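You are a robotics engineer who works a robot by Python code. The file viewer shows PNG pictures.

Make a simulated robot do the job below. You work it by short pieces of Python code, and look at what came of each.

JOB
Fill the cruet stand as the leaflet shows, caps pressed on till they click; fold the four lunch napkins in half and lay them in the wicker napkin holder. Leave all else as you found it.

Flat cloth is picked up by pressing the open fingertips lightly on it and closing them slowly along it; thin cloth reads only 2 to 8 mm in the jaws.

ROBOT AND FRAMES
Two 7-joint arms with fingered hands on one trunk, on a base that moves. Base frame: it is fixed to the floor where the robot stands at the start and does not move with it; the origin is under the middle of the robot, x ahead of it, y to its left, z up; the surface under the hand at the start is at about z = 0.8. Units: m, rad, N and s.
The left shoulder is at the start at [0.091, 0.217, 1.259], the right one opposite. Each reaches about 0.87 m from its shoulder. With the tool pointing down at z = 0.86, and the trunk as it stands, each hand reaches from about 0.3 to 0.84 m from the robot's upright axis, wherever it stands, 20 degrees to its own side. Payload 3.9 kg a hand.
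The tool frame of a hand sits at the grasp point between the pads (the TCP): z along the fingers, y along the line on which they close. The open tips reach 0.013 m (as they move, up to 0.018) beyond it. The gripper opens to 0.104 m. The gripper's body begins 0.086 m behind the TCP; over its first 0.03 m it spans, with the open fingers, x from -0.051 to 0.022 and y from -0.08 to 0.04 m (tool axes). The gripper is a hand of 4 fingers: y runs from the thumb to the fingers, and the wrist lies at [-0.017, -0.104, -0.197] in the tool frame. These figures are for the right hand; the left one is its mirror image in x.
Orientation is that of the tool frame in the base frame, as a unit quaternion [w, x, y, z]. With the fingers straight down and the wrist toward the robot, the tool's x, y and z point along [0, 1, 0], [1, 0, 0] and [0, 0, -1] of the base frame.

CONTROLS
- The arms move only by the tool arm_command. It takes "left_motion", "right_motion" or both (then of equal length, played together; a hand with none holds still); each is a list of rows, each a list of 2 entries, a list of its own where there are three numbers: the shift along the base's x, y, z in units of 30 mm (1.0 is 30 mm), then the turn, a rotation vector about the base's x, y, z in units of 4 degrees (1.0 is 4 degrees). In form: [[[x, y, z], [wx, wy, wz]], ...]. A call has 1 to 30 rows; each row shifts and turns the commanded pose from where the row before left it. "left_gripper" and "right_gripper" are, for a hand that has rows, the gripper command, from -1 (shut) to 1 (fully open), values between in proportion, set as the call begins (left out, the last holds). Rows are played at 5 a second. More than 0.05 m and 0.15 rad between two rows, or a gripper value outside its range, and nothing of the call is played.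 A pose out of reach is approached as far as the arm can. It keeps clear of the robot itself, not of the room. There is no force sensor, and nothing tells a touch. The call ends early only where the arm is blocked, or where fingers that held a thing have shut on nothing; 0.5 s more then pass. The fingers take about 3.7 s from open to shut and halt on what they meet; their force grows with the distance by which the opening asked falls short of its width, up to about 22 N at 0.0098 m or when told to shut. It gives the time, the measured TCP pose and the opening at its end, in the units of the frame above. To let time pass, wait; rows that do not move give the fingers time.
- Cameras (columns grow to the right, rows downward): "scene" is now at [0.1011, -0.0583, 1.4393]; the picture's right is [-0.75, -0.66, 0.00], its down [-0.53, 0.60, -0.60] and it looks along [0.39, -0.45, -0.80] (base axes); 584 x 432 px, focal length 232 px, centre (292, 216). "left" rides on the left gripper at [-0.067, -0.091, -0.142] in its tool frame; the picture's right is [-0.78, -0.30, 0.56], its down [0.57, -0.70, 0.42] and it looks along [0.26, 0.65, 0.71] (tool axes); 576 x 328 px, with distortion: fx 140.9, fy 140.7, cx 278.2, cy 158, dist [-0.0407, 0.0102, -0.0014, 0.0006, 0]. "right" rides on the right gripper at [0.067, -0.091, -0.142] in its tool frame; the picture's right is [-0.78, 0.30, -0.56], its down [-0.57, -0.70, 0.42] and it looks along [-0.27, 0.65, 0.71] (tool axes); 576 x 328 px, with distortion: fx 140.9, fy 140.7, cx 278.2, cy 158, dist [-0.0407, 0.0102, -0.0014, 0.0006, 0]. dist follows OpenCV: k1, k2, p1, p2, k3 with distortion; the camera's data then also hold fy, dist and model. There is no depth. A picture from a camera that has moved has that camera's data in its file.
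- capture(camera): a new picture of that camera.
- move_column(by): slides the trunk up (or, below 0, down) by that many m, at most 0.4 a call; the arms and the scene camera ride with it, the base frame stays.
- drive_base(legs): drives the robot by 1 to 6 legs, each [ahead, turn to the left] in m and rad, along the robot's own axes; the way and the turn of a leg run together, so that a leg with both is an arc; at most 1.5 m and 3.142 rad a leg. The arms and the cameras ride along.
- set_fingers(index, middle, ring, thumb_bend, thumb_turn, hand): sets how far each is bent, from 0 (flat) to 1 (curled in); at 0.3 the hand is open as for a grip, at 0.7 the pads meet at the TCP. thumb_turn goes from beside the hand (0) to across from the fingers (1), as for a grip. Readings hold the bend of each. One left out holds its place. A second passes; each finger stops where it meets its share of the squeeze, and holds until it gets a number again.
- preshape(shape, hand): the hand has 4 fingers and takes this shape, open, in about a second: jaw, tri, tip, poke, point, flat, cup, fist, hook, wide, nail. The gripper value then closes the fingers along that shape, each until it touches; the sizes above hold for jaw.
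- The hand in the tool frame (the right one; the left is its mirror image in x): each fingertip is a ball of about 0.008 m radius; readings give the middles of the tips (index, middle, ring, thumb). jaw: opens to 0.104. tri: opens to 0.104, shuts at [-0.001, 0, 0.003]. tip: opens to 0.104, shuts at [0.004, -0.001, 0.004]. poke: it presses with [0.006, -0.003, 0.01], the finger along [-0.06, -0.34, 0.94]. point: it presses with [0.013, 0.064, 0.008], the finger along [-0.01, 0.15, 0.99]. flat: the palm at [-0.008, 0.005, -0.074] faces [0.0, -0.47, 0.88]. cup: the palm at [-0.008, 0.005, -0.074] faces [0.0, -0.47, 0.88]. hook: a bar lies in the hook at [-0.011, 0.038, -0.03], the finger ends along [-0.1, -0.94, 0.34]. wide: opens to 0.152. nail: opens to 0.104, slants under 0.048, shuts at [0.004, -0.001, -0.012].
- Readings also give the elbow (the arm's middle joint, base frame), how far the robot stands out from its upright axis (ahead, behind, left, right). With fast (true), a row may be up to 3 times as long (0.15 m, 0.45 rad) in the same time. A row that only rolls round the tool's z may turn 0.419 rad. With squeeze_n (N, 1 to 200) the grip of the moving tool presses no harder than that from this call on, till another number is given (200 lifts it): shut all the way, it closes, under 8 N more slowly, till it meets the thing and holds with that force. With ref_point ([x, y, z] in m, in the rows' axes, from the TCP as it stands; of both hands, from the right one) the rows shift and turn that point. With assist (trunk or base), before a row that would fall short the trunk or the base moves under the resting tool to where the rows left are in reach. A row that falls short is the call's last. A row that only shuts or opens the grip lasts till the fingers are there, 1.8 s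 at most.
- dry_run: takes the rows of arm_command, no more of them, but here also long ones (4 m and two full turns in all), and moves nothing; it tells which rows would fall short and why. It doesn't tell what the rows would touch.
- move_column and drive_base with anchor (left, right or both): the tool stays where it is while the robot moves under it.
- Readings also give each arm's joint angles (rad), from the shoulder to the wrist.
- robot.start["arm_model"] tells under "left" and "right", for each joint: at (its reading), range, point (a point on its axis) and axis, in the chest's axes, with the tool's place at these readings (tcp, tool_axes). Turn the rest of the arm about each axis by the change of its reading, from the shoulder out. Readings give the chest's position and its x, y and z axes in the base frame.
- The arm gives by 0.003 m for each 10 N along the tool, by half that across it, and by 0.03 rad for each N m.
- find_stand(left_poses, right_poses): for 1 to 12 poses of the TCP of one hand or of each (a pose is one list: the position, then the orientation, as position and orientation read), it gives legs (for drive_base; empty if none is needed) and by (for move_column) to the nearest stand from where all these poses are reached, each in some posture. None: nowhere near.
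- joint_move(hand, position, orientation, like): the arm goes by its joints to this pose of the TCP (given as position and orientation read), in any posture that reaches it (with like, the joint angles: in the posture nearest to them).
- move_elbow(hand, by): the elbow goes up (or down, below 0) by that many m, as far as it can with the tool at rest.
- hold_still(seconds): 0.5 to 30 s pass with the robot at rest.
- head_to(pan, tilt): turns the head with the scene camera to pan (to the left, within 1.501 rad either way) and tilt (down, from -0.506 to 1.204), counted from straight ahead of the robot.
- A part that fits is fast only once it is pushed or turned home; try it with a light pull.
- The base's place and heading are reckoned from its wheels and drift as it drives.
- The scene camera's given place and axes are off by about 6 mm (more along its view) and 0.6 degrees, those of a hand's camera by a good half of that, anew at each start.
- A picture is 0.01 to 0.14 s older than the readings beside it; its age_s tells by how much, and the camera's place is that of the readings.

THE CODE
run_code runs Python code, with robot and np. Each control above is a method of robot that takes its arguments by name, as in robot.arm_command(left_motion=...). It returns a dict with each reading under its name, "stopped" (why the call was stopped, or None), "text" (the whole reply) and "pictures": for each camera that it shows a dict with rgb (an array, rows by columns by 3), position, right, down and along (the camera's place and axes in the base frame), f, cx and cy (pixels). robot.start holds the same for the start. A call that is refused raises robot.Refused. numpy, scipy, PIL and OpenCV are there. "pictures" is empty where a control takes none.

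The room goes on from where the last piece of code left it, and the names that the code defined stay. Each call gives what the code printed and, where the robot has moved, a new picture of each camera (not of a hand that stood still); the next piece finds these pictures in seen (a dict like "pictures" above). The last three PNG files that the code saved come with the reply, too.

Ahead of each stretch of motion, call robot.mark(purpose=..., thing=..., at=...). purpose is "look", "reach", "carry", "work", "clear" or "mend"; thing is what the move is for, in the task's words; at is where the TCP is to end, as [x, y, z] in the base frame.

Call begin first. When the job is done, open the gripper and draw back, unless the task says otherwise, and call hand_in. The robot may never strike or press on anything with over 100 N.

Request:
begin()

```text
The code runs in /workdir/runs/start0.
time: 0.0
left_position: [0.6027, -0.0671, 1.0412]
left_orientation: [0.003, 0.707, 0.707, -0.002]
left_width: 0.1036
left_shape: jaw
left_bend: [0.3, 0.3, 0.3, 0.3, 0.98]
left_fingertips: [[-0.0122, 0.0594, 0.0033], [0.011, 0.0604, 0.0041], [0.0352, 0.0605, 0.0004], [0.0005, -0.0605, 0.001]]
left_joint angles: [1.51, 0.583, -1.255, 1.433, -2.145, 1.326, -1.922]
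left_elbow: [0.3761, 0.271, 1.2669]
right_position: [0.3889, -0.431, 0.9684]
right_orientation: [-0.001, 0.707, 0.707, -0.003]
right_width: 0.1036
right_shape: jaw
right_bend: [0.3, 0.3, 0.3, 0.3, 0.98]
right_fingertips: [[0.0117, 0.0595, 0.0026], [-0.0113, 0.0597, 0.0033], [-0.035, 0.0593, 0.0002], [0.0005, -0.0601, 0.0016]]
right_joint angles: [-0.202, 2.559, -0.562, 2.126, -2.149, -0.127, -1.82]
right_elbow: [0.125, -0.398, 1.4649]
trunk travel left (down, up): [-0.693, 0.247]
robot x, y, heading: [0.0029, -0.0021, -0.0]
stands out: [0.68, 0.24, 0.33, 0.51]
chest position: [0.0002, -0.0002, 1.2402]
chest axes: [[1.0, 0.0, -0.0002], [0.0, 1.0, 0.0001], [0.0002, -0.0001, 1.0]]
head pan, tilt: [-0.852, 0.932]
at 0 s; pictures: scene, right, left
```

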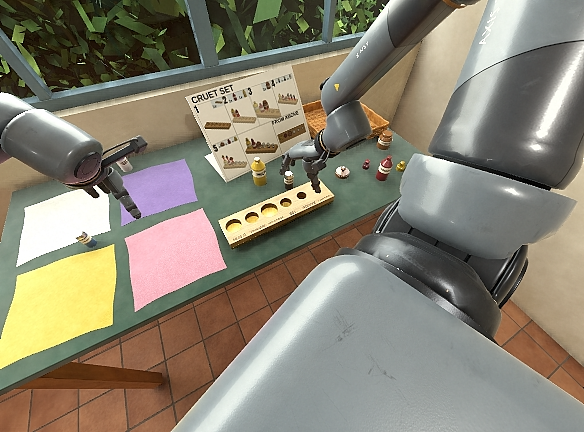

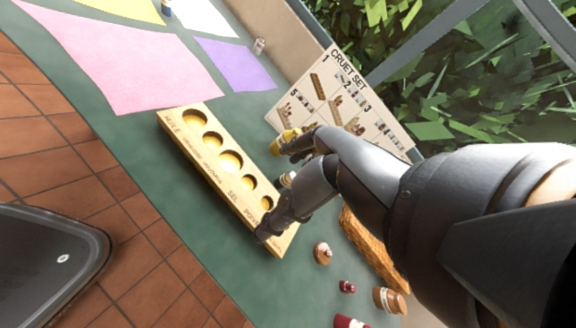

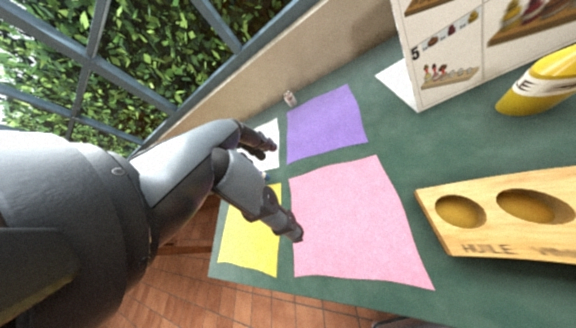

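```python
import cv2, json, os
from PIL import Image
print(robot.start.keys())
for k,v in robot.start['pictures'].items():
    print(k,{a:(b if a!='rgb' else b.shape) for a,b in v.items()})
print(json.dumps(robot.start['arm_model'],default=str)[:4000])
def save(name,rgb,s=1,crop=None):
    if crop is not None:
        x0,y0,x1,y1=crop; rgb=rgb[y0:y1,x0:x1]
    im=cv2.resize(rgb,None,fx=s,fy=s,interpolation=cv2.INTER_CUBIC)
    Image.fromarray(im).save(name)
save('a.png',robot.start['pictures']['scene']['rgb'],5,(170,50,430,260))
print(os.getcwd(),os.listdir('.'))
```

```text
dict_keys(['stopped', 'text', 'time', 'left_position', 'left_orientation', 'left_width', 'left_shape', 'left_bend', 'left_fingertips', 'left_joint angles', 'left_elbow', 'right_position', 'right_orientation', 'right_width', 'right_shape', 'right_bend', 'right_fingertips', 'right_joint angles', 'right_elbow', 'trunk travel left (down, up)', 'robot x, y, heading', 'stands out', 'chest position', 'chest axes', 'head pan, tilt', 'pictures', 'arm_model'])
scene {'position': array([ 0.1011, -0.0583,  1.4393]), 'right': array([-0.7524, -0.6587,  0.    ]), 'down': array([-0.5288,  0.604 , -0.5963]), 'along': array([ 0.3928, -0.4487, -0.8028]), 'f': 232.1, 'cx': 292.0, 'cy': 216.0, 'age_s': 0.107, 'rgb': (432, 584, 3)}
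right {'position': array([ 0.299 , -0.364 ,  1.1106]), 'right': array([ 0.3002, -0.7743,  0.5571]), 'down': array([-0.7045, -0.5737, -0.4177]), 'along': array([ 0.6431, -0.2671, -0.7178]), 'f': 140.9, 'cx': 278.2, 'cy': 158.0, 'fy': 140.7, 'dist': array([-0.0407,  0.0102, -0.0014,  0.0006,  0.    ]), 'model': 'radial', 'age_s': 0.102, 'rgb': (328, 576, 3)}
left {'position': array([ 0.5121, -0.1336,  1.1843]), 'right': array([-0.2953, -0.7808, -0.5505]), 'down': array([-0.7022,  0.5681, -0.4292]), 'along': array([ 0.6479,  0.2598, -0.716 ]), 'f': 140.9, 'cx': 278.2, 'cy': 158.0, 'fy': 140.7, 'dist': array([-0.0407,  0.0102, -0.0014,  0.0006,  0.    ]), 'model': 'radial', 'age_s': 0.095, 'rgb': (328, 576, 3)}
{"left": {"at": [1.50971, 0.58259, -1.25437, 1.43326, -2.14501, 1.32628, -1.92143], "range": [[-1.15192, 2.96706], [-0.40143, 2.56563], [-2.56563, 2.56563], [0.03491, 2.51327], [-2.86234, 2.86234], [-2.00713, 2.00713], [-3.00197, 3.00197]], "point": [[0.0698, 0.1537, 0.0001], [0.0903, 0.2175, 0.0185], [0.1734, 0.2421, 0.0208], [0.3759, 0.271, 0.0265], [0.448, 0.184, 0.0289], [0.4975, -0.0486, -0.0023], [0.5306, -0.0489, -0.0462]], "axis": [[0.0001, -0.9554, -0.2954], [0.0609, -0.2948, 0.9536], [-0.9585, -0.2838, -0.0265], [0.0287, -0.0037, -0.9996], [-0.4124, 0.9109, -0.0152], [0.7489, 0.3484, 0.5636], [-0.6031, 0.0061, 0.7976]], "slides": [false, false, false, false, false, false, false], "tcp": [0.6023, -0.0669, -0.1985], "tool_axes": [[-0.0006, 1.0, -0.0081], [1.0, 0.0006, 0.0016], [0.0016, -0.0081, -1.0]]}, "right": {"at": [-0.20193, 2.55813, -0.5613, 2.12668, -2.14815, -0.12706, -1.8202], "range": [[-1.15192, 2.96706], [-0.40143, 2.56563], [-2.56563, 2.56563], [0.03491, 2.51327], [-2.86234, 2.86234], [-2.00713, 2.00713], [-3.00197, 3.00197]], "point": [[0.0698, -0.1534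, 0.0001], [0.0657, -0.2228, 0.0005], [0.0767, -0.2709, 0.0718], [0.1247, -0.3978, 0.225], [0.2015, -0.4332, 0.15], [0.2852, -0.4471, -0.0743], [0.318, -0.4473, -0.1184]], "axis": [[-0.0001, -0.9553, 0.2957], [-0.9797, 0.0593, 0.1915], [0.1271, -0.5547, 0.8223], [0.6527, 0.671, 0.3517], [0.5673, -0.1253, -0.8139], [-0.7769, 0.2461, -0.5795], [0.5974, -0.0024, -0.802]], "slides": [false, false, false, false, false, false, false], "tcp": [0.3885, -0.4309, -0.2715], "tool_axes": [[0.0009, 1.0, -0.0024], [1.0, -0.0009, -0.0056], [-0.0056, -0.0024, -1.0]]}}
/workdir/runs/start0 ['now.json', '.link', '.new', 'a.png', '.mark', '.shown', 'printed.txt', 'pics']
at 0 s; pictures: a.png
```

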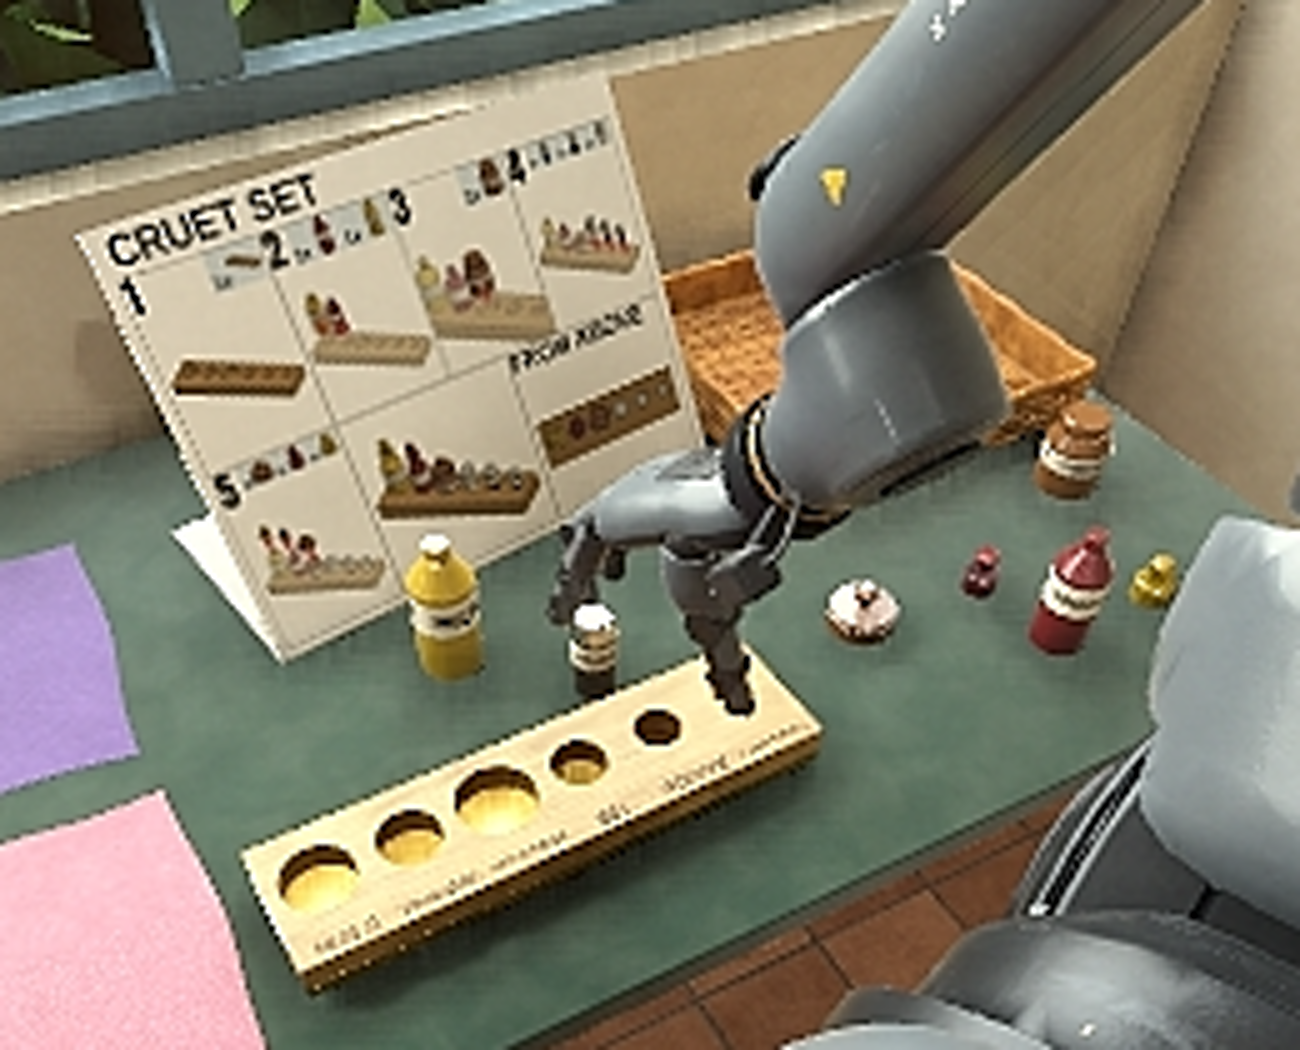

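```python
P=robot.start['pictures']
save('a.png',P['right']['rgb'],4,(140,20,450,328))
save('b.png',P['left']['rgb'],3,(180,0,576,328))
save('c.png',P['scene']['rgb'],5,(0,100,250,390))
```

```text
at 0 s; pictures: a.png, b.png, c.png
```

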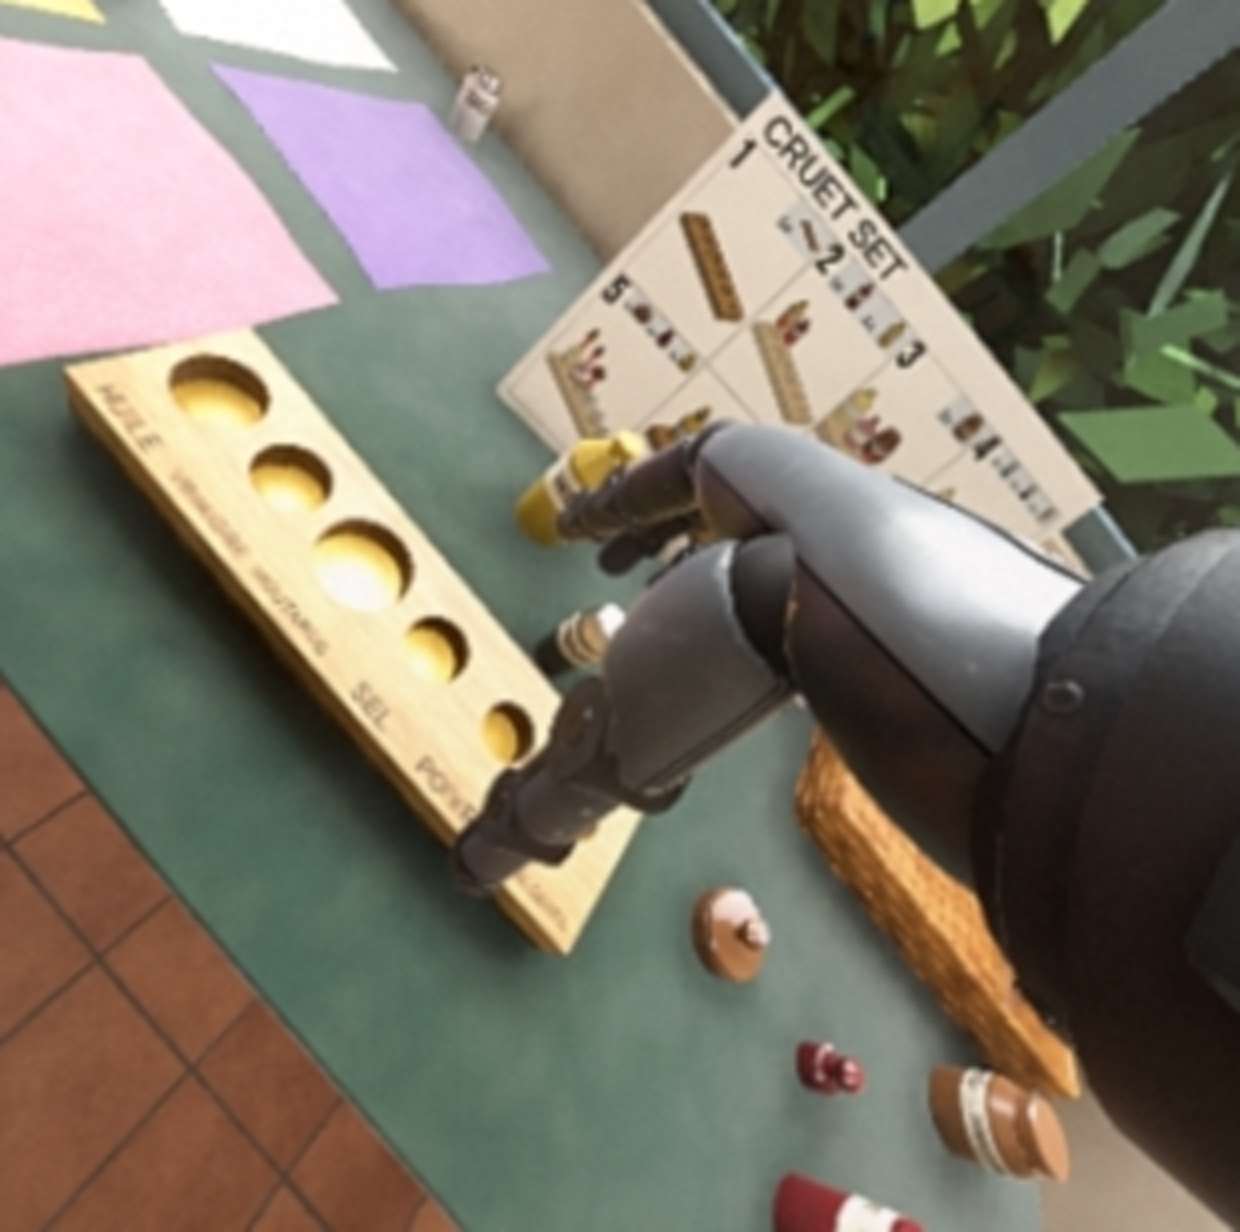

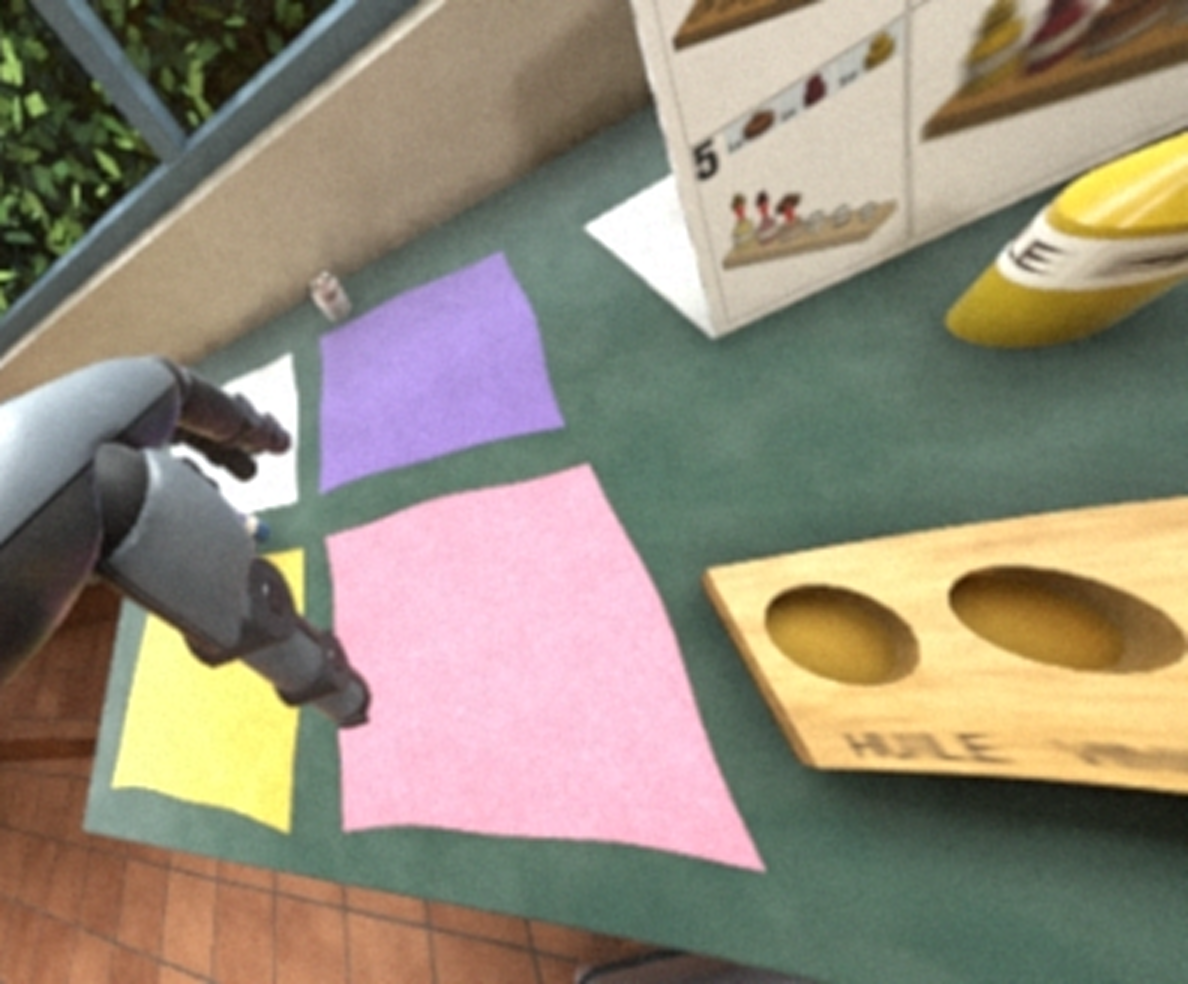

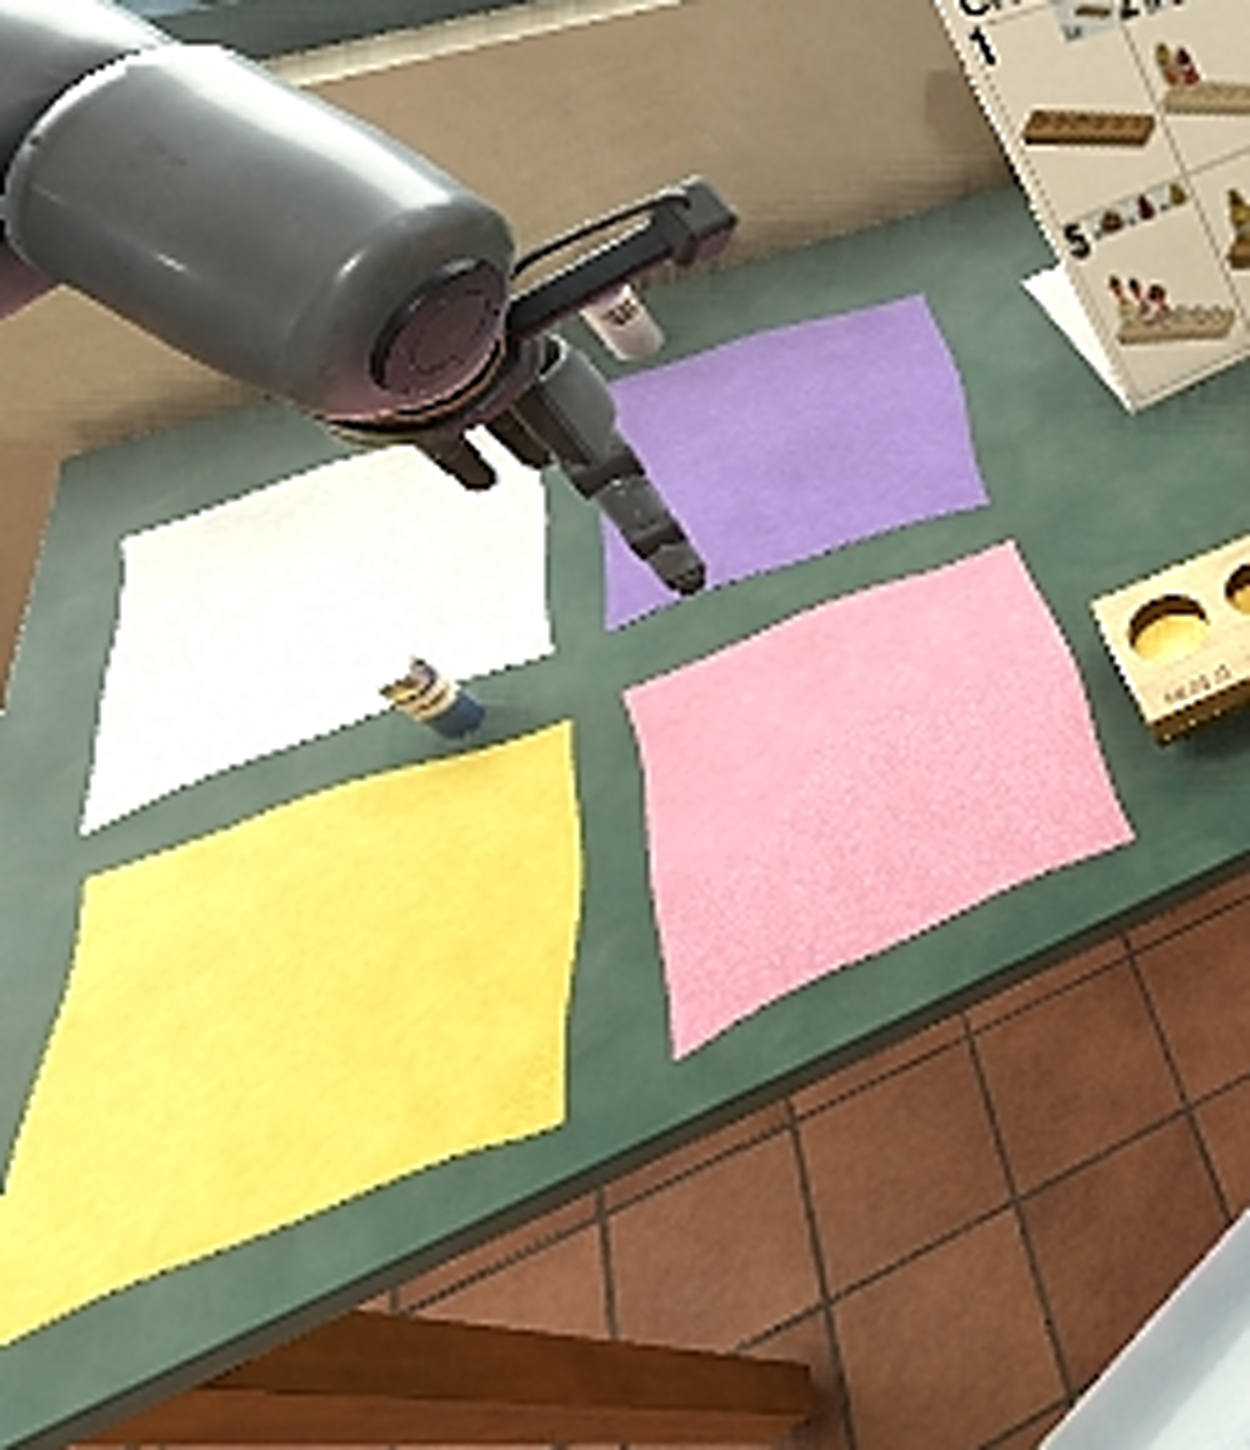

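```python
from scipy.spatial.transform import Rotation as Rot
from scipy.optimize import least_squares
def camR(c): return np.array([c['right'],c['down'],c['along']]).T
def ray(c,uv):
    uv=np.array(uv,float)
    if 'dist' in c:
        K=np.array([[c['f'],0,c['cx']],[0,c['fy'],c['cy']],[0,0,1]])
        n=cv2.undistortPointsIter(uv.reshape(-1,1,2),K,np.array(c['dist']),None,None,(3,100,1e-9)).reshape(2)
    else: n=(uv-[c['cx'],c['cy']])/c['f']
    d=camR(c)@np.array([n[0],n[1],1.]); return d/np.linalg.norm(d)
def onz(c,uv,z):
    d=ray(c,uv); p=np.array(c['position']); return p+d*(z-p[2])/d[2]
def proj(c,X):
    X=np.array(X,float); q=(X-np.array(c['position']))@camR(c)
    x=q[...,0]/q[...,2]; y=q[...,1]/q[...,2]
    if 'dist' in c:
        k1,k2,p1,p2,k3=c['dist']; r2=x*x+y*y; k=1+k1*r2+k2*r2**2+k3*r2**3
        x,y=x*k+2*p1*x*y+p2*(r2+2*x*x), y*k+p1*(r2+2*y*y)+2*p2*x*y
    u=np.stack([x*c['f']+c['cx'],y*c.get('fy',c['f'])+c['cy']],-1)
    return np.where((q[...,2]>0)[...,None],u,-1e4)
def tri(obs):
    A=np.zeros((3,3));b=np.zeros(3)
    for c,uv in obs:
        d=ray(c,uv);M=np.eye(3)-np.outer(d,d);A+=M;b+=M@np.array(c['position'])
    X=np.linalg.solve(A,b)
    return X.round(4),[np.round(proj(c,X)-uv,1) for c,uv in obs]
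def ortho(c,z,xr,yr,res=0.001,name=None,grid=0.05,marks=()):
    xs=np.arange(xr[1],xr[0],-res);ys=np.arange(yr[1],yr[0],-res)
    X=np.stack([xs[:,None]+0*ys[None],ys[None]+0*xs[:,None],np.full((len(xs),len(ys)),z)],-1)
    uv=proj(c,X).astype(np.float32)
    im=cv2.remap(c['rgb'],uv[...,0],uv[...,1],cv2.INTER_CUBIC)
    if grid:
        ov=im.copy()
        for x in np.arange(np.ceil(xr[0]/grid)*grid,xr[1],grid):
            r=int(round((xr[1]-x)/res));cv2.line(ov,(0,r),(im.shape[1],r),(0,255,255),1)
        for y in np.arange(np.ceil(yr[0]/grid)*grid,yr[1],grid):
            r=int(round((yr[1]-y)/res));cv2.line(ov,(r,0),(r,im.shape[0]),(0,255,255),1)
        im=cv2.addWeighted(im,.7,ov,.3,0)
        for x in np.arange(np.ceil(xr[0]/grid)*grid,xr[1],grid):
            r=int(round((xr[1]-x)/res));cv2.putText(im,'%.2f'%x,(2,r-2),0,.4,(255,255,255),1)
        for y in np.arange(np.ceil(yr[0]/grid)*grid,yr[1],grid):
            r=int(round((yr[1]-y)/res));cv2.putText(im,'%.2f'%y,(r+1,12),0,.4,(255,255,255),1)
    for m in marks:
        cv2.drawMarker(im,(int(round((yr[1]-m[1])/res)),int(round((xr[1]-m[0])/res))),(255,0,0),cv2.MARKER_CROSS,12,1)
    if name: Image.fromarray(im).save(name)
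    return im
S0,R0,L0=P['scene'],P['right'],P['left']
def cr(x,y,s,o): return ((x+.5)/s-.5+o[0],(y+.5)/s-.5+o[1])
sc=lambda x,y:cr(x,y,5,(0,100)); sa=lambda x,y:cr(x,y,5,(170,50)); ra=lambda x,y:cr(x,y,4,(140,20)); la=lambda x,y:cr(x,y,3,(180,0))
print('pink far right',tri([(S0,sc(1015,540)),(R0,ra(340,300)),(L0,la(589,463))]))
print('purple near right',tri([(S0,sc(989,503)),(R0,ra(378,290)),(L0,la(565,428))]))
print('purple far right',tri([(S0,sc(922,293)),(R0,ra(551,270)),(L0,la(501,251))]))
print('pink near right',tri([(S0,sc(1135,838)),(L0,la(766,871))]))
print('pink near left',tri([(S0,sc(676,1061)),(L0,la(343,832))]))
print('stand far left',tri([(S0,sa(243,853)),(R0,ra(250,328)),(L0,la(708,568))]))
print('stand near left',tri([(S0,sa(302,972)),(R0,ra(66,368)),(L0,la(815,768))]))
print('stand near right',tri([(S0,sa(822,729)),(R0,ra(568,953))]))
print('leaflet bl',tri([(S0,sa(283,663)),(R0,ra(496,391)),(L0,la(716,337))]))
print('leaflet tl',tri([(S0,sa(76,232)),(R0,ra(775,90))]))
print('leaflet tr',tri([(S0,sa(606,77)),(R0,ra(1104,497))]))
```

```text
pink far right (array([ 0.6754, -0.2389,  0.7915]), [array([1.5, 1. ]), array([ 2.2, -1.4]), array([-1.3,  1.6])])
purple near right (array([ 0.7194, -0.2484,  0.7881]), [array([1.9, 1.2]), array([ 1.8, -1.5]), array([-1.5,  1. ])])
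purple far right (array([ 0.9683, -0.351 ,  0.7835]), [array([1.1, 1. ]), array([ 2.7, -1.3]), array([-1.,  3.])])
pink near right (array([ 0.431 , -0.1492,  0.8073]), [array([ 0.9, -0.7]), array([-2.4,  0.2])])
pink near left (array([0.514 , 0.0889, 0.8033]), [array([ 1.3, -0.2]), array([-1.1, -0.2])])
stand far left (array([ 0.5618, -0.2327,  0.827 ]), [array([2.1, 0.8]), array([ 1.9, -2. ]), array([-2.3,  1.1])])
stand near left (array([ 0.4643, -0.1994,  0.8297]), [array([1.8, 0.8]), array([ 0.7, -2.2]), array([-1.8, -0.8])])
stand near right (array([ 0.3329, -0.5337,  0.8664]), [array([ 0.1, -0.1]), array([-0.2, -0.2])])
leaflet bl (array([ 0.709 , -0.3764,  0.7936]), [array([1.9, 0.6]), array([ 2.1, -1.7]), array([-2.5,  2.8])])
leaflet tl (array([ 0.8857, -0.4082,  1.0529]), [array([-0.5,  1.5]), array([ 1.7, -0.2])])
leaflet tr (array([ 0.7874, -0.8365,  1.0548]), [array([ 0.3, -0.1]), array([-0.3, -0.2])])
at 0 s; pictures: none, as the robot has not moved
```

```python
ortho(S0,0.80,(0.0,1.25),(-1.2,0.55),0.00125,'a.png',0.1)
def flat(c,quad,w,h):
    H=cv2.getPerspectiveTransform(np.float32([[0,0],[w,0],[w,h],[0,h]]),np.float32(quad))
    return cv2.warpPerspective(c,H,(w,h),flags=cv2.INTER_CUBIC|cv2.WARP_INVERSE_MAP)
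ims=[robot.capture(camera='scene')['pictures']['scene']['rgb'].astype(float) for i in range(8)]
avg=np.mean(ims,0).astype(np.uint8)
print(np.std(ims,0).mean())
Image.fromarray(flat(avg,[sa(76,232),sa(606,77),sa(709,465),sa(283,663)],1350,950)).save('b.png')
```

```text
0.9179583451603579
at 0 s; pictures: a.png, b.png
```

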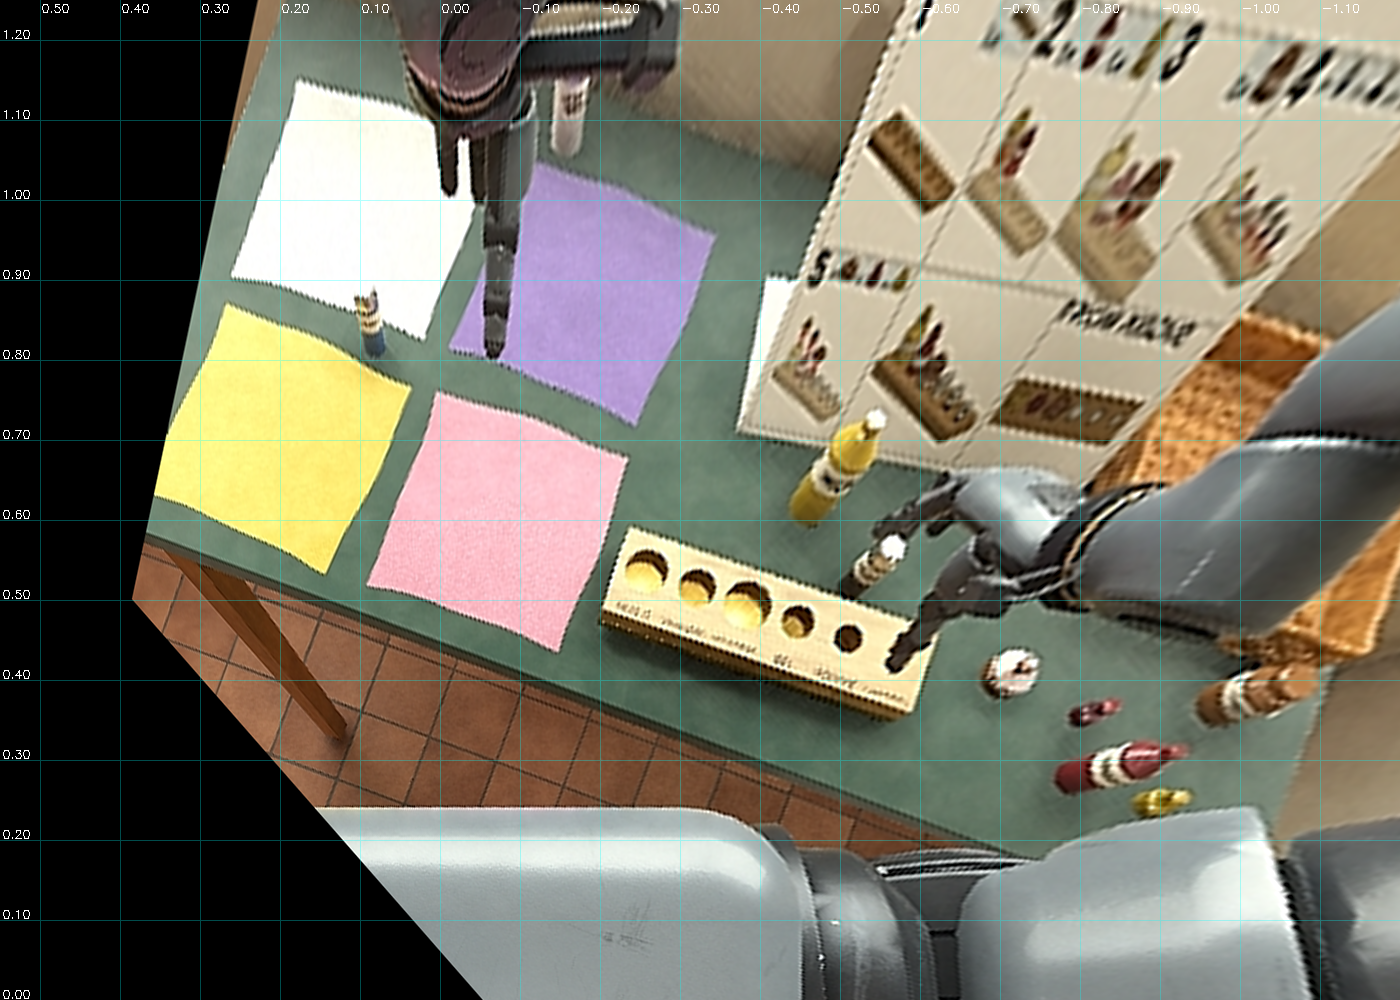

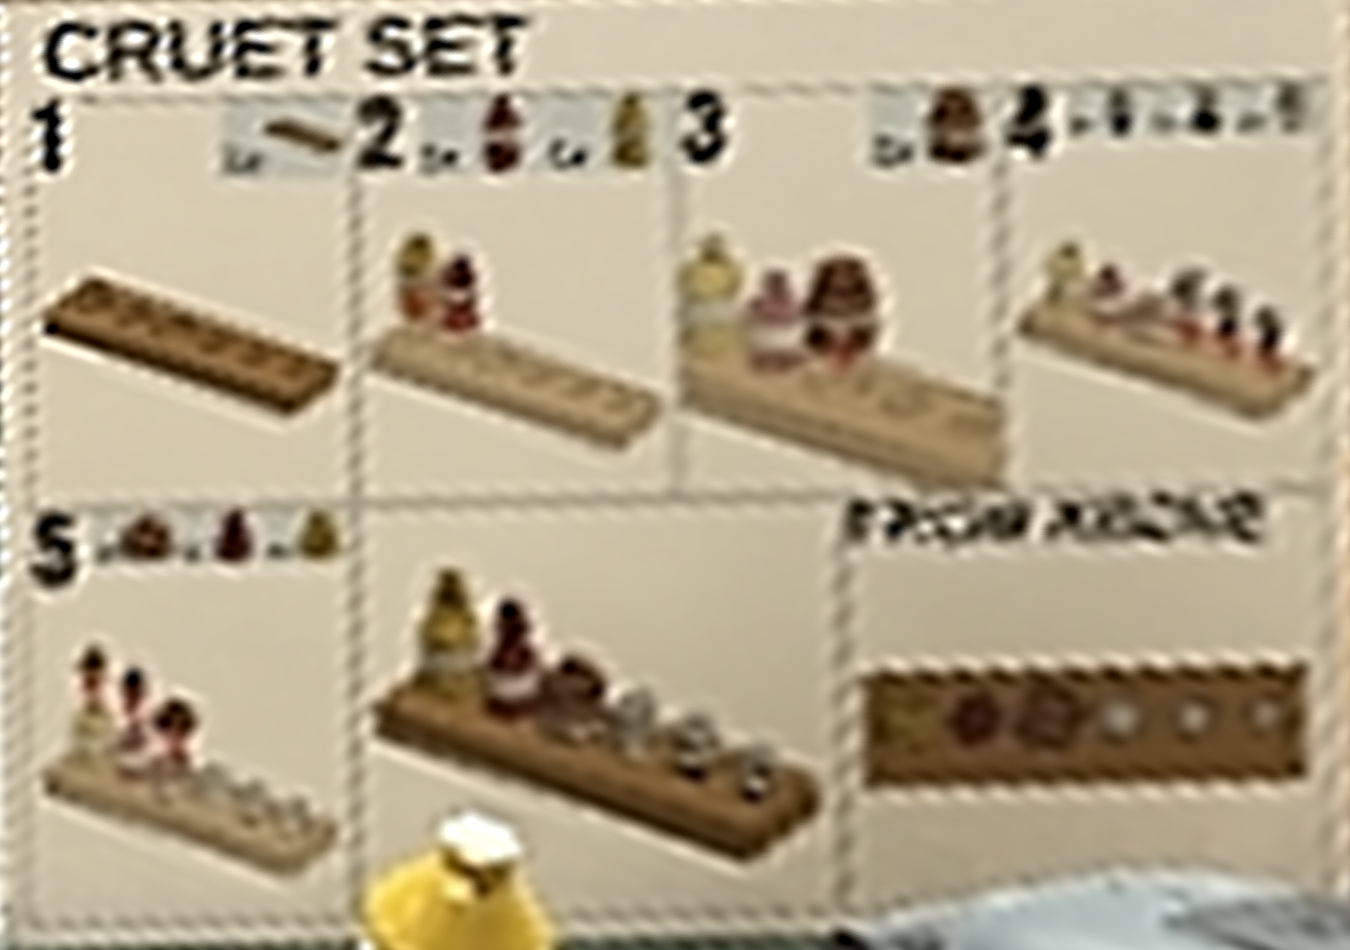

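```python
robot.mark(purpose='look',thing='table, napkins and floor',at=[0.6027,-0.0671,1.0412])
r=robot.head_to(pan=0.0,tilt=1.15)
print(r['text'])
S1=r['pictures']['scene']
save('a.png',S1['rgb'],2.4)
```

```text
time: 1.6
left_position: [0.6027, -0.0671, 1.0412]
left_orientation: [0.003, 0.707, 0.707, -0.002]
left_width: 0.1036
left_shape: jaw
left_bend: [0.3, 0.3, 0.3, 0.3, 0.98]
left_fingertips: [[-0.0122, 0.0594, 0.0033], [0.011, 0.0604, 0.0041], [0.0352, 0.0605, 0.0004], [0.0005, -0.0605, 0.001]]
left_joint angles: [1.51, 0.583, -1.255, 1.433, -2.145, 1.326, -1.922]
left_elbow: [0.3761, 0.271, 1.2669]
right_position: [0.3889, -0.431, 0.9684]
right_orientation: [-0.001, 0.708, 0.707, -0.003]
right_width: 0.1036
right_shape: jaw
right_bend: [0.3, 0.3, 0.3, 0.3, 0.98]
right_fingertips: [[0.0117, 0.0595, 0.0026], [-0.0113, 0.0597, 0.0033], [-0.035, 0.0593, 0.0002], [0.0005, -0.0601, 0.0016]]
right_joint angles: [-0.202, 2.559, -0.562, 2.126, -2.149, -0.127, -1.82]
right_elbow: [0.125, -0.398, 1.4649]
trunk travel left (down, up): [-0.693, 0.247]
robot x, y, heading: [0.0029, -0.0021, -0.0]
stands out: [0.68, 0.24, 0.33, 0.51]
chest position: [0.0002, -0.0002, 1.2402]
chest axes: [[1.0, 0.0, -0.0002], [0.0, 1.0, 0.0001], [0.0002, -0.0001, 1.0]]
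head pan, tilt: [0.0, 1.148]
Traceback (most recent call last):
  File "code5", line 5, in <module>
    S1=r['pictures']['scene']
       ~~~~~~~~~~~~~^^^^^^^^^
KeyError: 'scene'
at 2 s; pictures: scene
```

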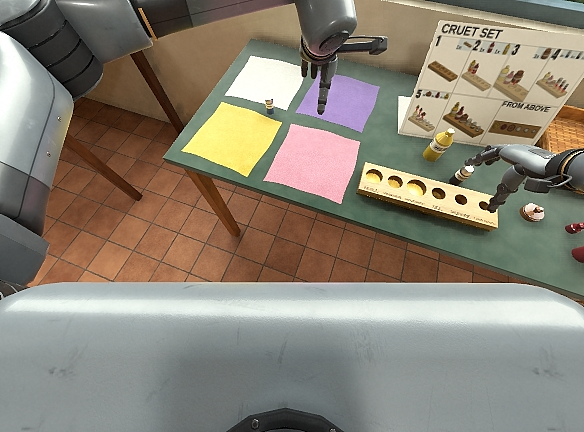

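```python
S1=seen['scene']
print({a:b for a,b in S1.items() if a!='rgb'})
save('a.png',S1['rgb'],5,(340,10,584,290))
save('b.png',R0['rgb'],4,(0,130,220,328))
ortho(S1,0.80,(0.15,1.3),(-0.9,0.7),0.00125,'c.png',0.1)
for z in (0.2,0.25,0.3,0.35,0.4,0.6):
    print(z,[onz(R0,uv,z)[:2].round(3) for uv in [(0,202),(60,210),(100,215),(113,235),(100,275),(50,325)]],onz(L0,(395,320),z)[:2].round(3))
```

```text
{'position': array([ 1.1230e-01, -2.0000e-04,  1.4242e+00]), 'right': array([-7.e-04, -1.e+00, -1.e-04]), 'down': array([-9.123e-01,  7.000e-04, -4.096e-01]), 'along': array([ 4.096e-01, -1.000e-04, -9.123e-01]), 'f': 232.1, 'cx': 292.0, 'cy': 216.0, 'age_s': 0.108}
0.2 [array([0.217, 0.141]), array([0.241, 0.024]), array([ 0.269, -0.078]), array([ 0.227, -0.168]), array([ 0.115, -0.236]), array([ 0.004, -0.233])] [0.251 0.022]
0.25 [array([0.221, 0.113]), array([0.244, 0.003]), array([ 0.27 , -0.094]), array([ 0.231, -0.179]), array([ 0.125, -0.243]), array([ 0.021, -0.24 ])] [0.264 0.014]
0.3 [array([0.226, 0.085]), array([ 0.247, -0.018]), array([ 0.272, -0.109]), array([ 0.235, -0.19 ]), array([ 0.135, -0.25 ]), array([ 0.037, -0.247])] [0.277 0.006]
0.35 [array([0.23 , 0.058]), array([ 0.25, -0.04]), array([ 0.274, -0.125]), array([ 0.239, -0.2  ]), array([ 0.145, -0.257]), array([ 0.053, -0.254])] [ 0.291 -0.002]
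0.4 [array([0.235, 0.03 ]), array([ 0.253, -0.061]), array([ 0.275, -0.141]), array([ 0.243, -0.211]), array([ 0.155, -0.264]), array([ 0.069, -0.262])] [ 0.304 -0.01 ]
0.6 [array([ 0.253, -0.081]), array([ 0.266, -0.146]), array([ 0.282, -0.204]), array([ 0.259, -0.254]), array([ 0.196, -0.292]), array([ 0.134, -0.29 ])] [ 0.357 -0.041]
at 2 s; pictures: a.png, b.png, c.png
```

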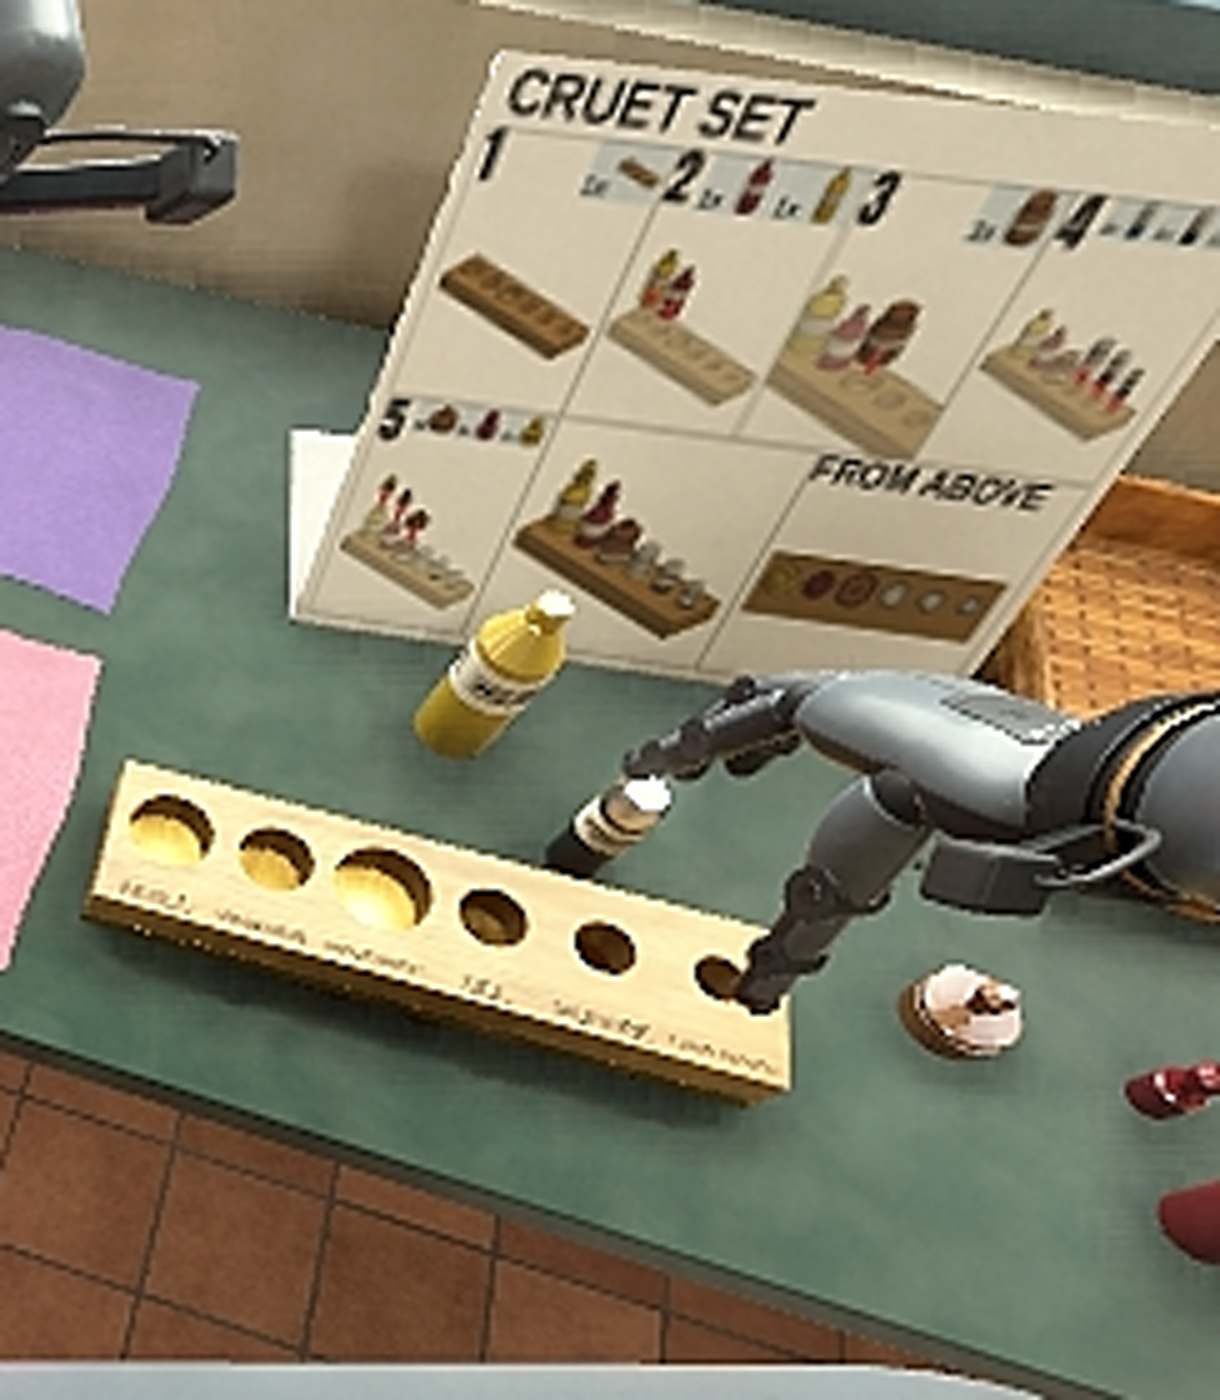

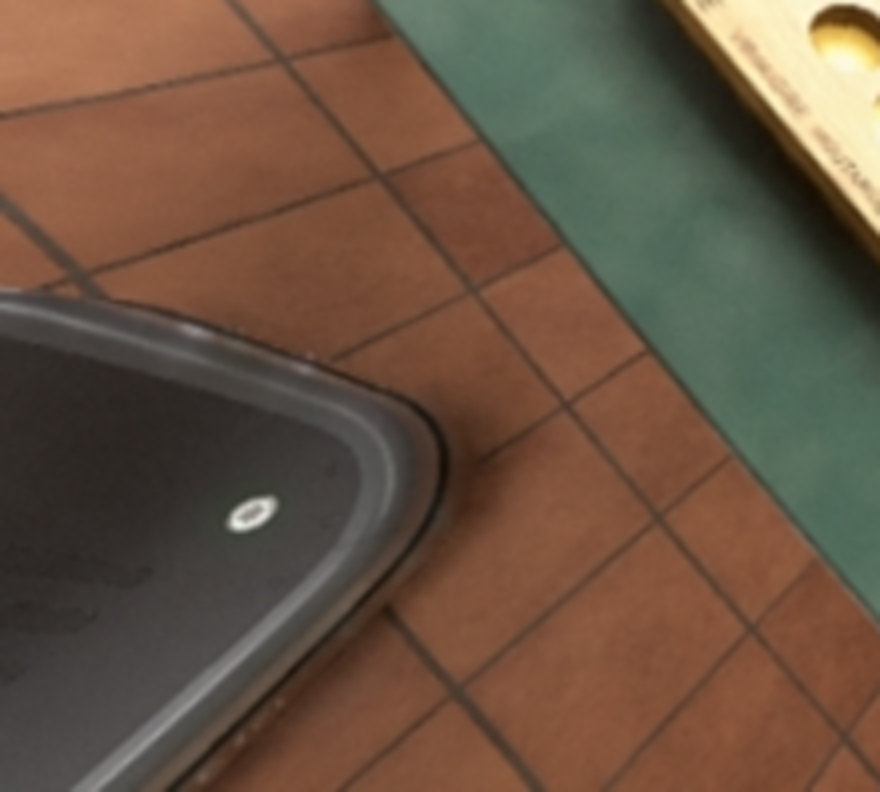

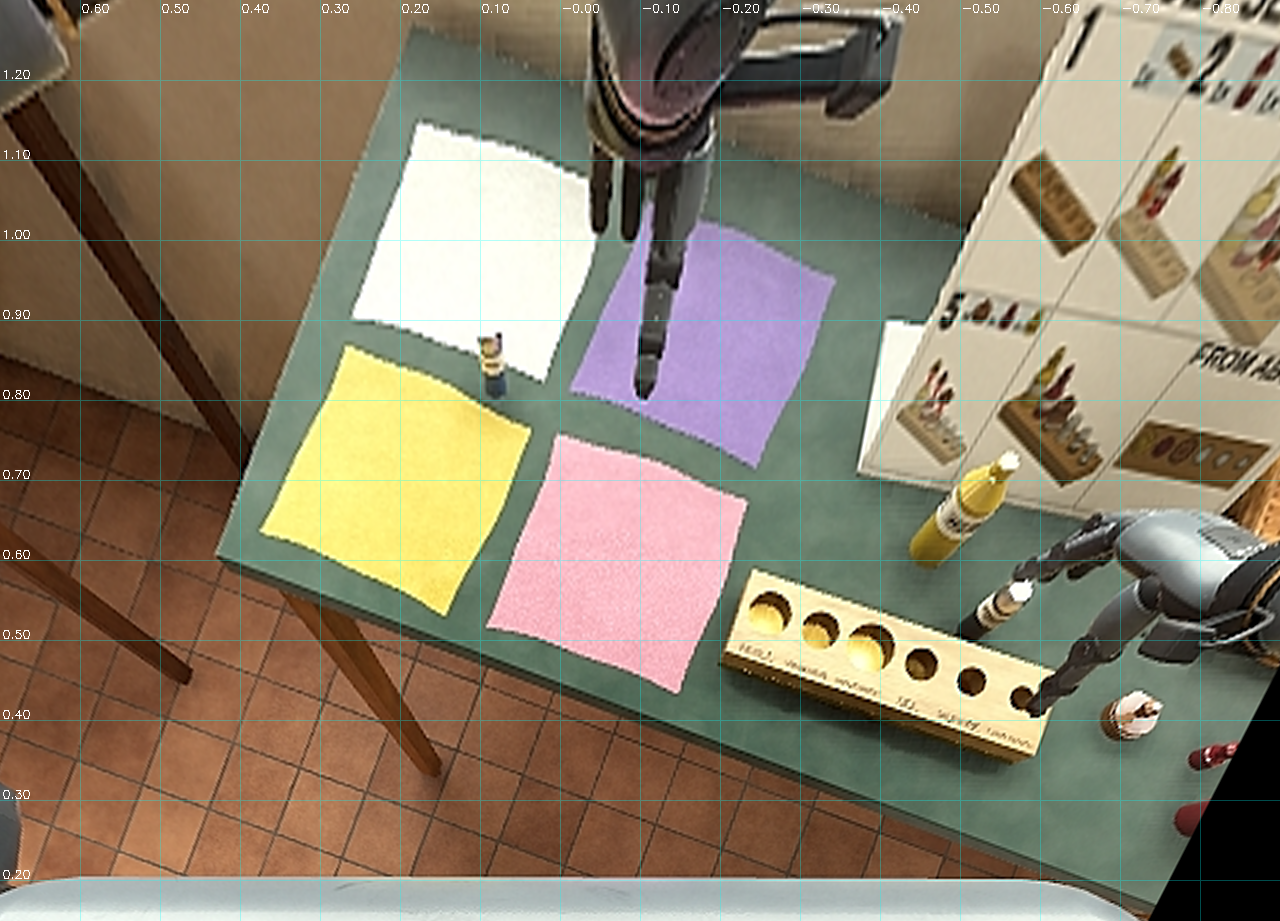

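```python
AM=robot.start['arm_model']
def q2R(q): return Rot.from_quat([q[1],q[2],q[3],q[0]])
def R2q(R):
    q=R.as_quat(); return [float(q[3]),float(q[0]),float(q[1]),float(q[2])]
def fk(hand,q):
    m=AM[hand]; R=np.eye(3); t=np.zeros(3); pts=[]
    for i in range(7):
        p=np.array(m['point'][i]); a=np.array(m['axis'][i]); a=a/np.linalg.norm(a)
        pts.append(R@p+t)
        Ri=Rot.from_rotvec(a*(q[i]-m['at'][i])).as_matrix()
        t=R@(p-Ri@p)+t; R=R@Ri
    return R@np.array(m['tcp'])+t, R@np.array(m['tool_axes']).T, np.array(pts)
for h in ('left','right'):
    p,R,pts=fk(h,AM[h]['at']); print(h,p,np.linalg.norm(np.diff(pts,axis=0),axis=1).round(3),np.linalg.norm(pts[3]-pts[1]),np.linalg.norm(pts[5]-pts[3]),(R.T@(pts[5]-p)).round(3))
d=robot.dry_run(right_motion=[[[0,14,0],[0,0,0]]]+[[[-1,0,0],[0,0,0]]]*12)
print(d)
```

```text
left [ 0.6023 -0.0669 -0.1985] [0.069 0.087 0.205 0.113 0.24  0.055] 0.2906778457330383 0.34316200255855833 [ 0.017 -0.104 -0.197]
right [ 0.3885 -0.4309 -0.2715] [0.07  0.087 0.205 0.113 0.24  0.055] 0.2906995872030093 0.34317813158766397 [-0.017 -0.104 -0.197]
{'stopped': None, 'text': "right hand would fall short: row 5, 6, 7, 8, 9, 10, 11, 12, 13 (row 5: the arm would meet the robot's body; short by 0.014 m and 0.0 rad; no clear posture reaches the last pose from here; it does with the base -0.1 m ahead and 0.0 to the left and the trunk moved by 0.15; with assist the robot looks for a place from which the rows are in reach)\nright fingertips at the last pose, as now bent (base frame): [[0.088, 0.001, 0.965], [0.089, -0.022, 0.964], [0.088, -0.046, 0.968], [-0.031, -0.011, 0.968]]", 'right hand would fall short': "row 5, 6, 7, 8, 9, 10, 11, 12, 13 (row 5: the arm would meet the robot's body; short by 0.014 m and 0.0 rad; no clear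 posture reaches the last pose from here; it does with the base -0.1 m ahead and 0.0 to the left and the trunk moved by 0.15; with assist the robot looks for a place from which the rows are in reach)", 'right fingertips at the last pose, as now bent (base frame)': [[0.088, 0.001, 0.965], [0.089, -0.022, 0.964], [0.088, -0.046, 0.968], [-0.031, -0.011, 0.968]], 'pictures': {}}
at 2 s; pictures: scene
```

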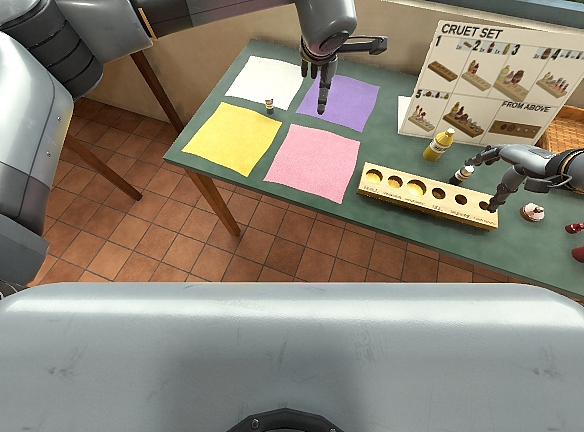

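```python
for dz in (-6,-9,-11):
  for y in (14,10,6):
    d=robot.dry_run(right_motion=[[[0,y,dz],[0,0,0]]]+[[[-0.5,0,0],[0,0,0]]]*24)
    print(dz,y,round(0.968+dz*.03,2),round(-0.431+y*.03,2),str(d.get('right hand would fall short'))[:230])
```

```text
-6 14 0.79 -0.01 row 22, 23, 24, 25 (row 22: the arm would meet the robot's body; short by 0.013 m and 0.0 rad; no clear posture reaches the last pose from here; it does with the base -0.1 m ahead and 0.0 to the left; it does with the tool turned 
-6 10 0.79 -0.13 row 23, 24, 25 (row 23: the arm would meet the robot's body; short by 0.016 m and 0.0 rad; no clear posture reaches the last pose from here; it does with the base -0.1 m ahead and 0.0 to the left; it does with the tool turned by [
-6 6 0.79 -0.25 row 14, 15, 16, 17, 18, 19, 20, 21, 22, 23, 24, 25 (row 14: joint 1, 5 at its end (1 is at the shoulder); short by 0.011 m and 0.0 rad; another posture of the arm reaches the last pose; with assist the robot looks for a place from
-9 14 0.7 -0.01 row 1, 22, 23, 24, 25 (row 1: joint 5 at its end (1 is at the shoulder); short by 0.194 m and 0.0 rad; no clear posture reaches the last pose from here; it does with the base -0.1 m ahead and 0.0 to the left; it does with the tool
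-9 10 0.7 -0.13 row 1, 2, 3, 4, 5, 6, 7, 8, 9, 10, 11, 12, 13, 14, 15, 16, 17, 18, 19, 20, 21, 22, 23, 24, 25 (row 1: joint 5 at its end (1 is at the shoulder); short by 0.112 m and 0.0 rad; no clear posture reaches the last pose from here; it do
-9 6 0.7 -0.25 row 18, 19, 20, 21, 22, 23, 24, 25 (row 18: joint 1, 5, 7 at its end (1 is at the shoulder); short by 0.012 m and 0.0 rad; another posture of the arm reaches the last pose; with assist the robot looks for a place from which the ro
-11 14 0.64 -0.01 row 1, 2, 3, 4, 5, 22, 23, 24, 25 (row 1: joint 5 at its end (1 is at the shoulder); short by 0.24 m and 0.0 rad; no clear posture reaches the last pose from here; it does with the base -0.1 m ahead and 0.0 to the left; it does wi
-11 10 0.64 -0.13 row 1, 2, 3, 4, 5, 6, 7, 8, 9, 10, 11, 12, 13, 14, 15, 16, 17, 18, 19, 20, 21, 22, 23, 24, 25 (row 1: joint 5 at its end (1 is at the shoulder); short by 0.146 m and 0.0 rad; no clear posture reaches the last pose from here; it do
-11 6 0.64 -0.25 row 18, 19, 20, 21, 22, 23, 24, 25 (row 18: joint 5, 7 at its end (1 is at the shoulder); short by 0.015 m and 0.017 rad; another posture of the arm reaches the last pose; with assist the robot looks for a place from which the row
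at 2 s; pictures: scene
```

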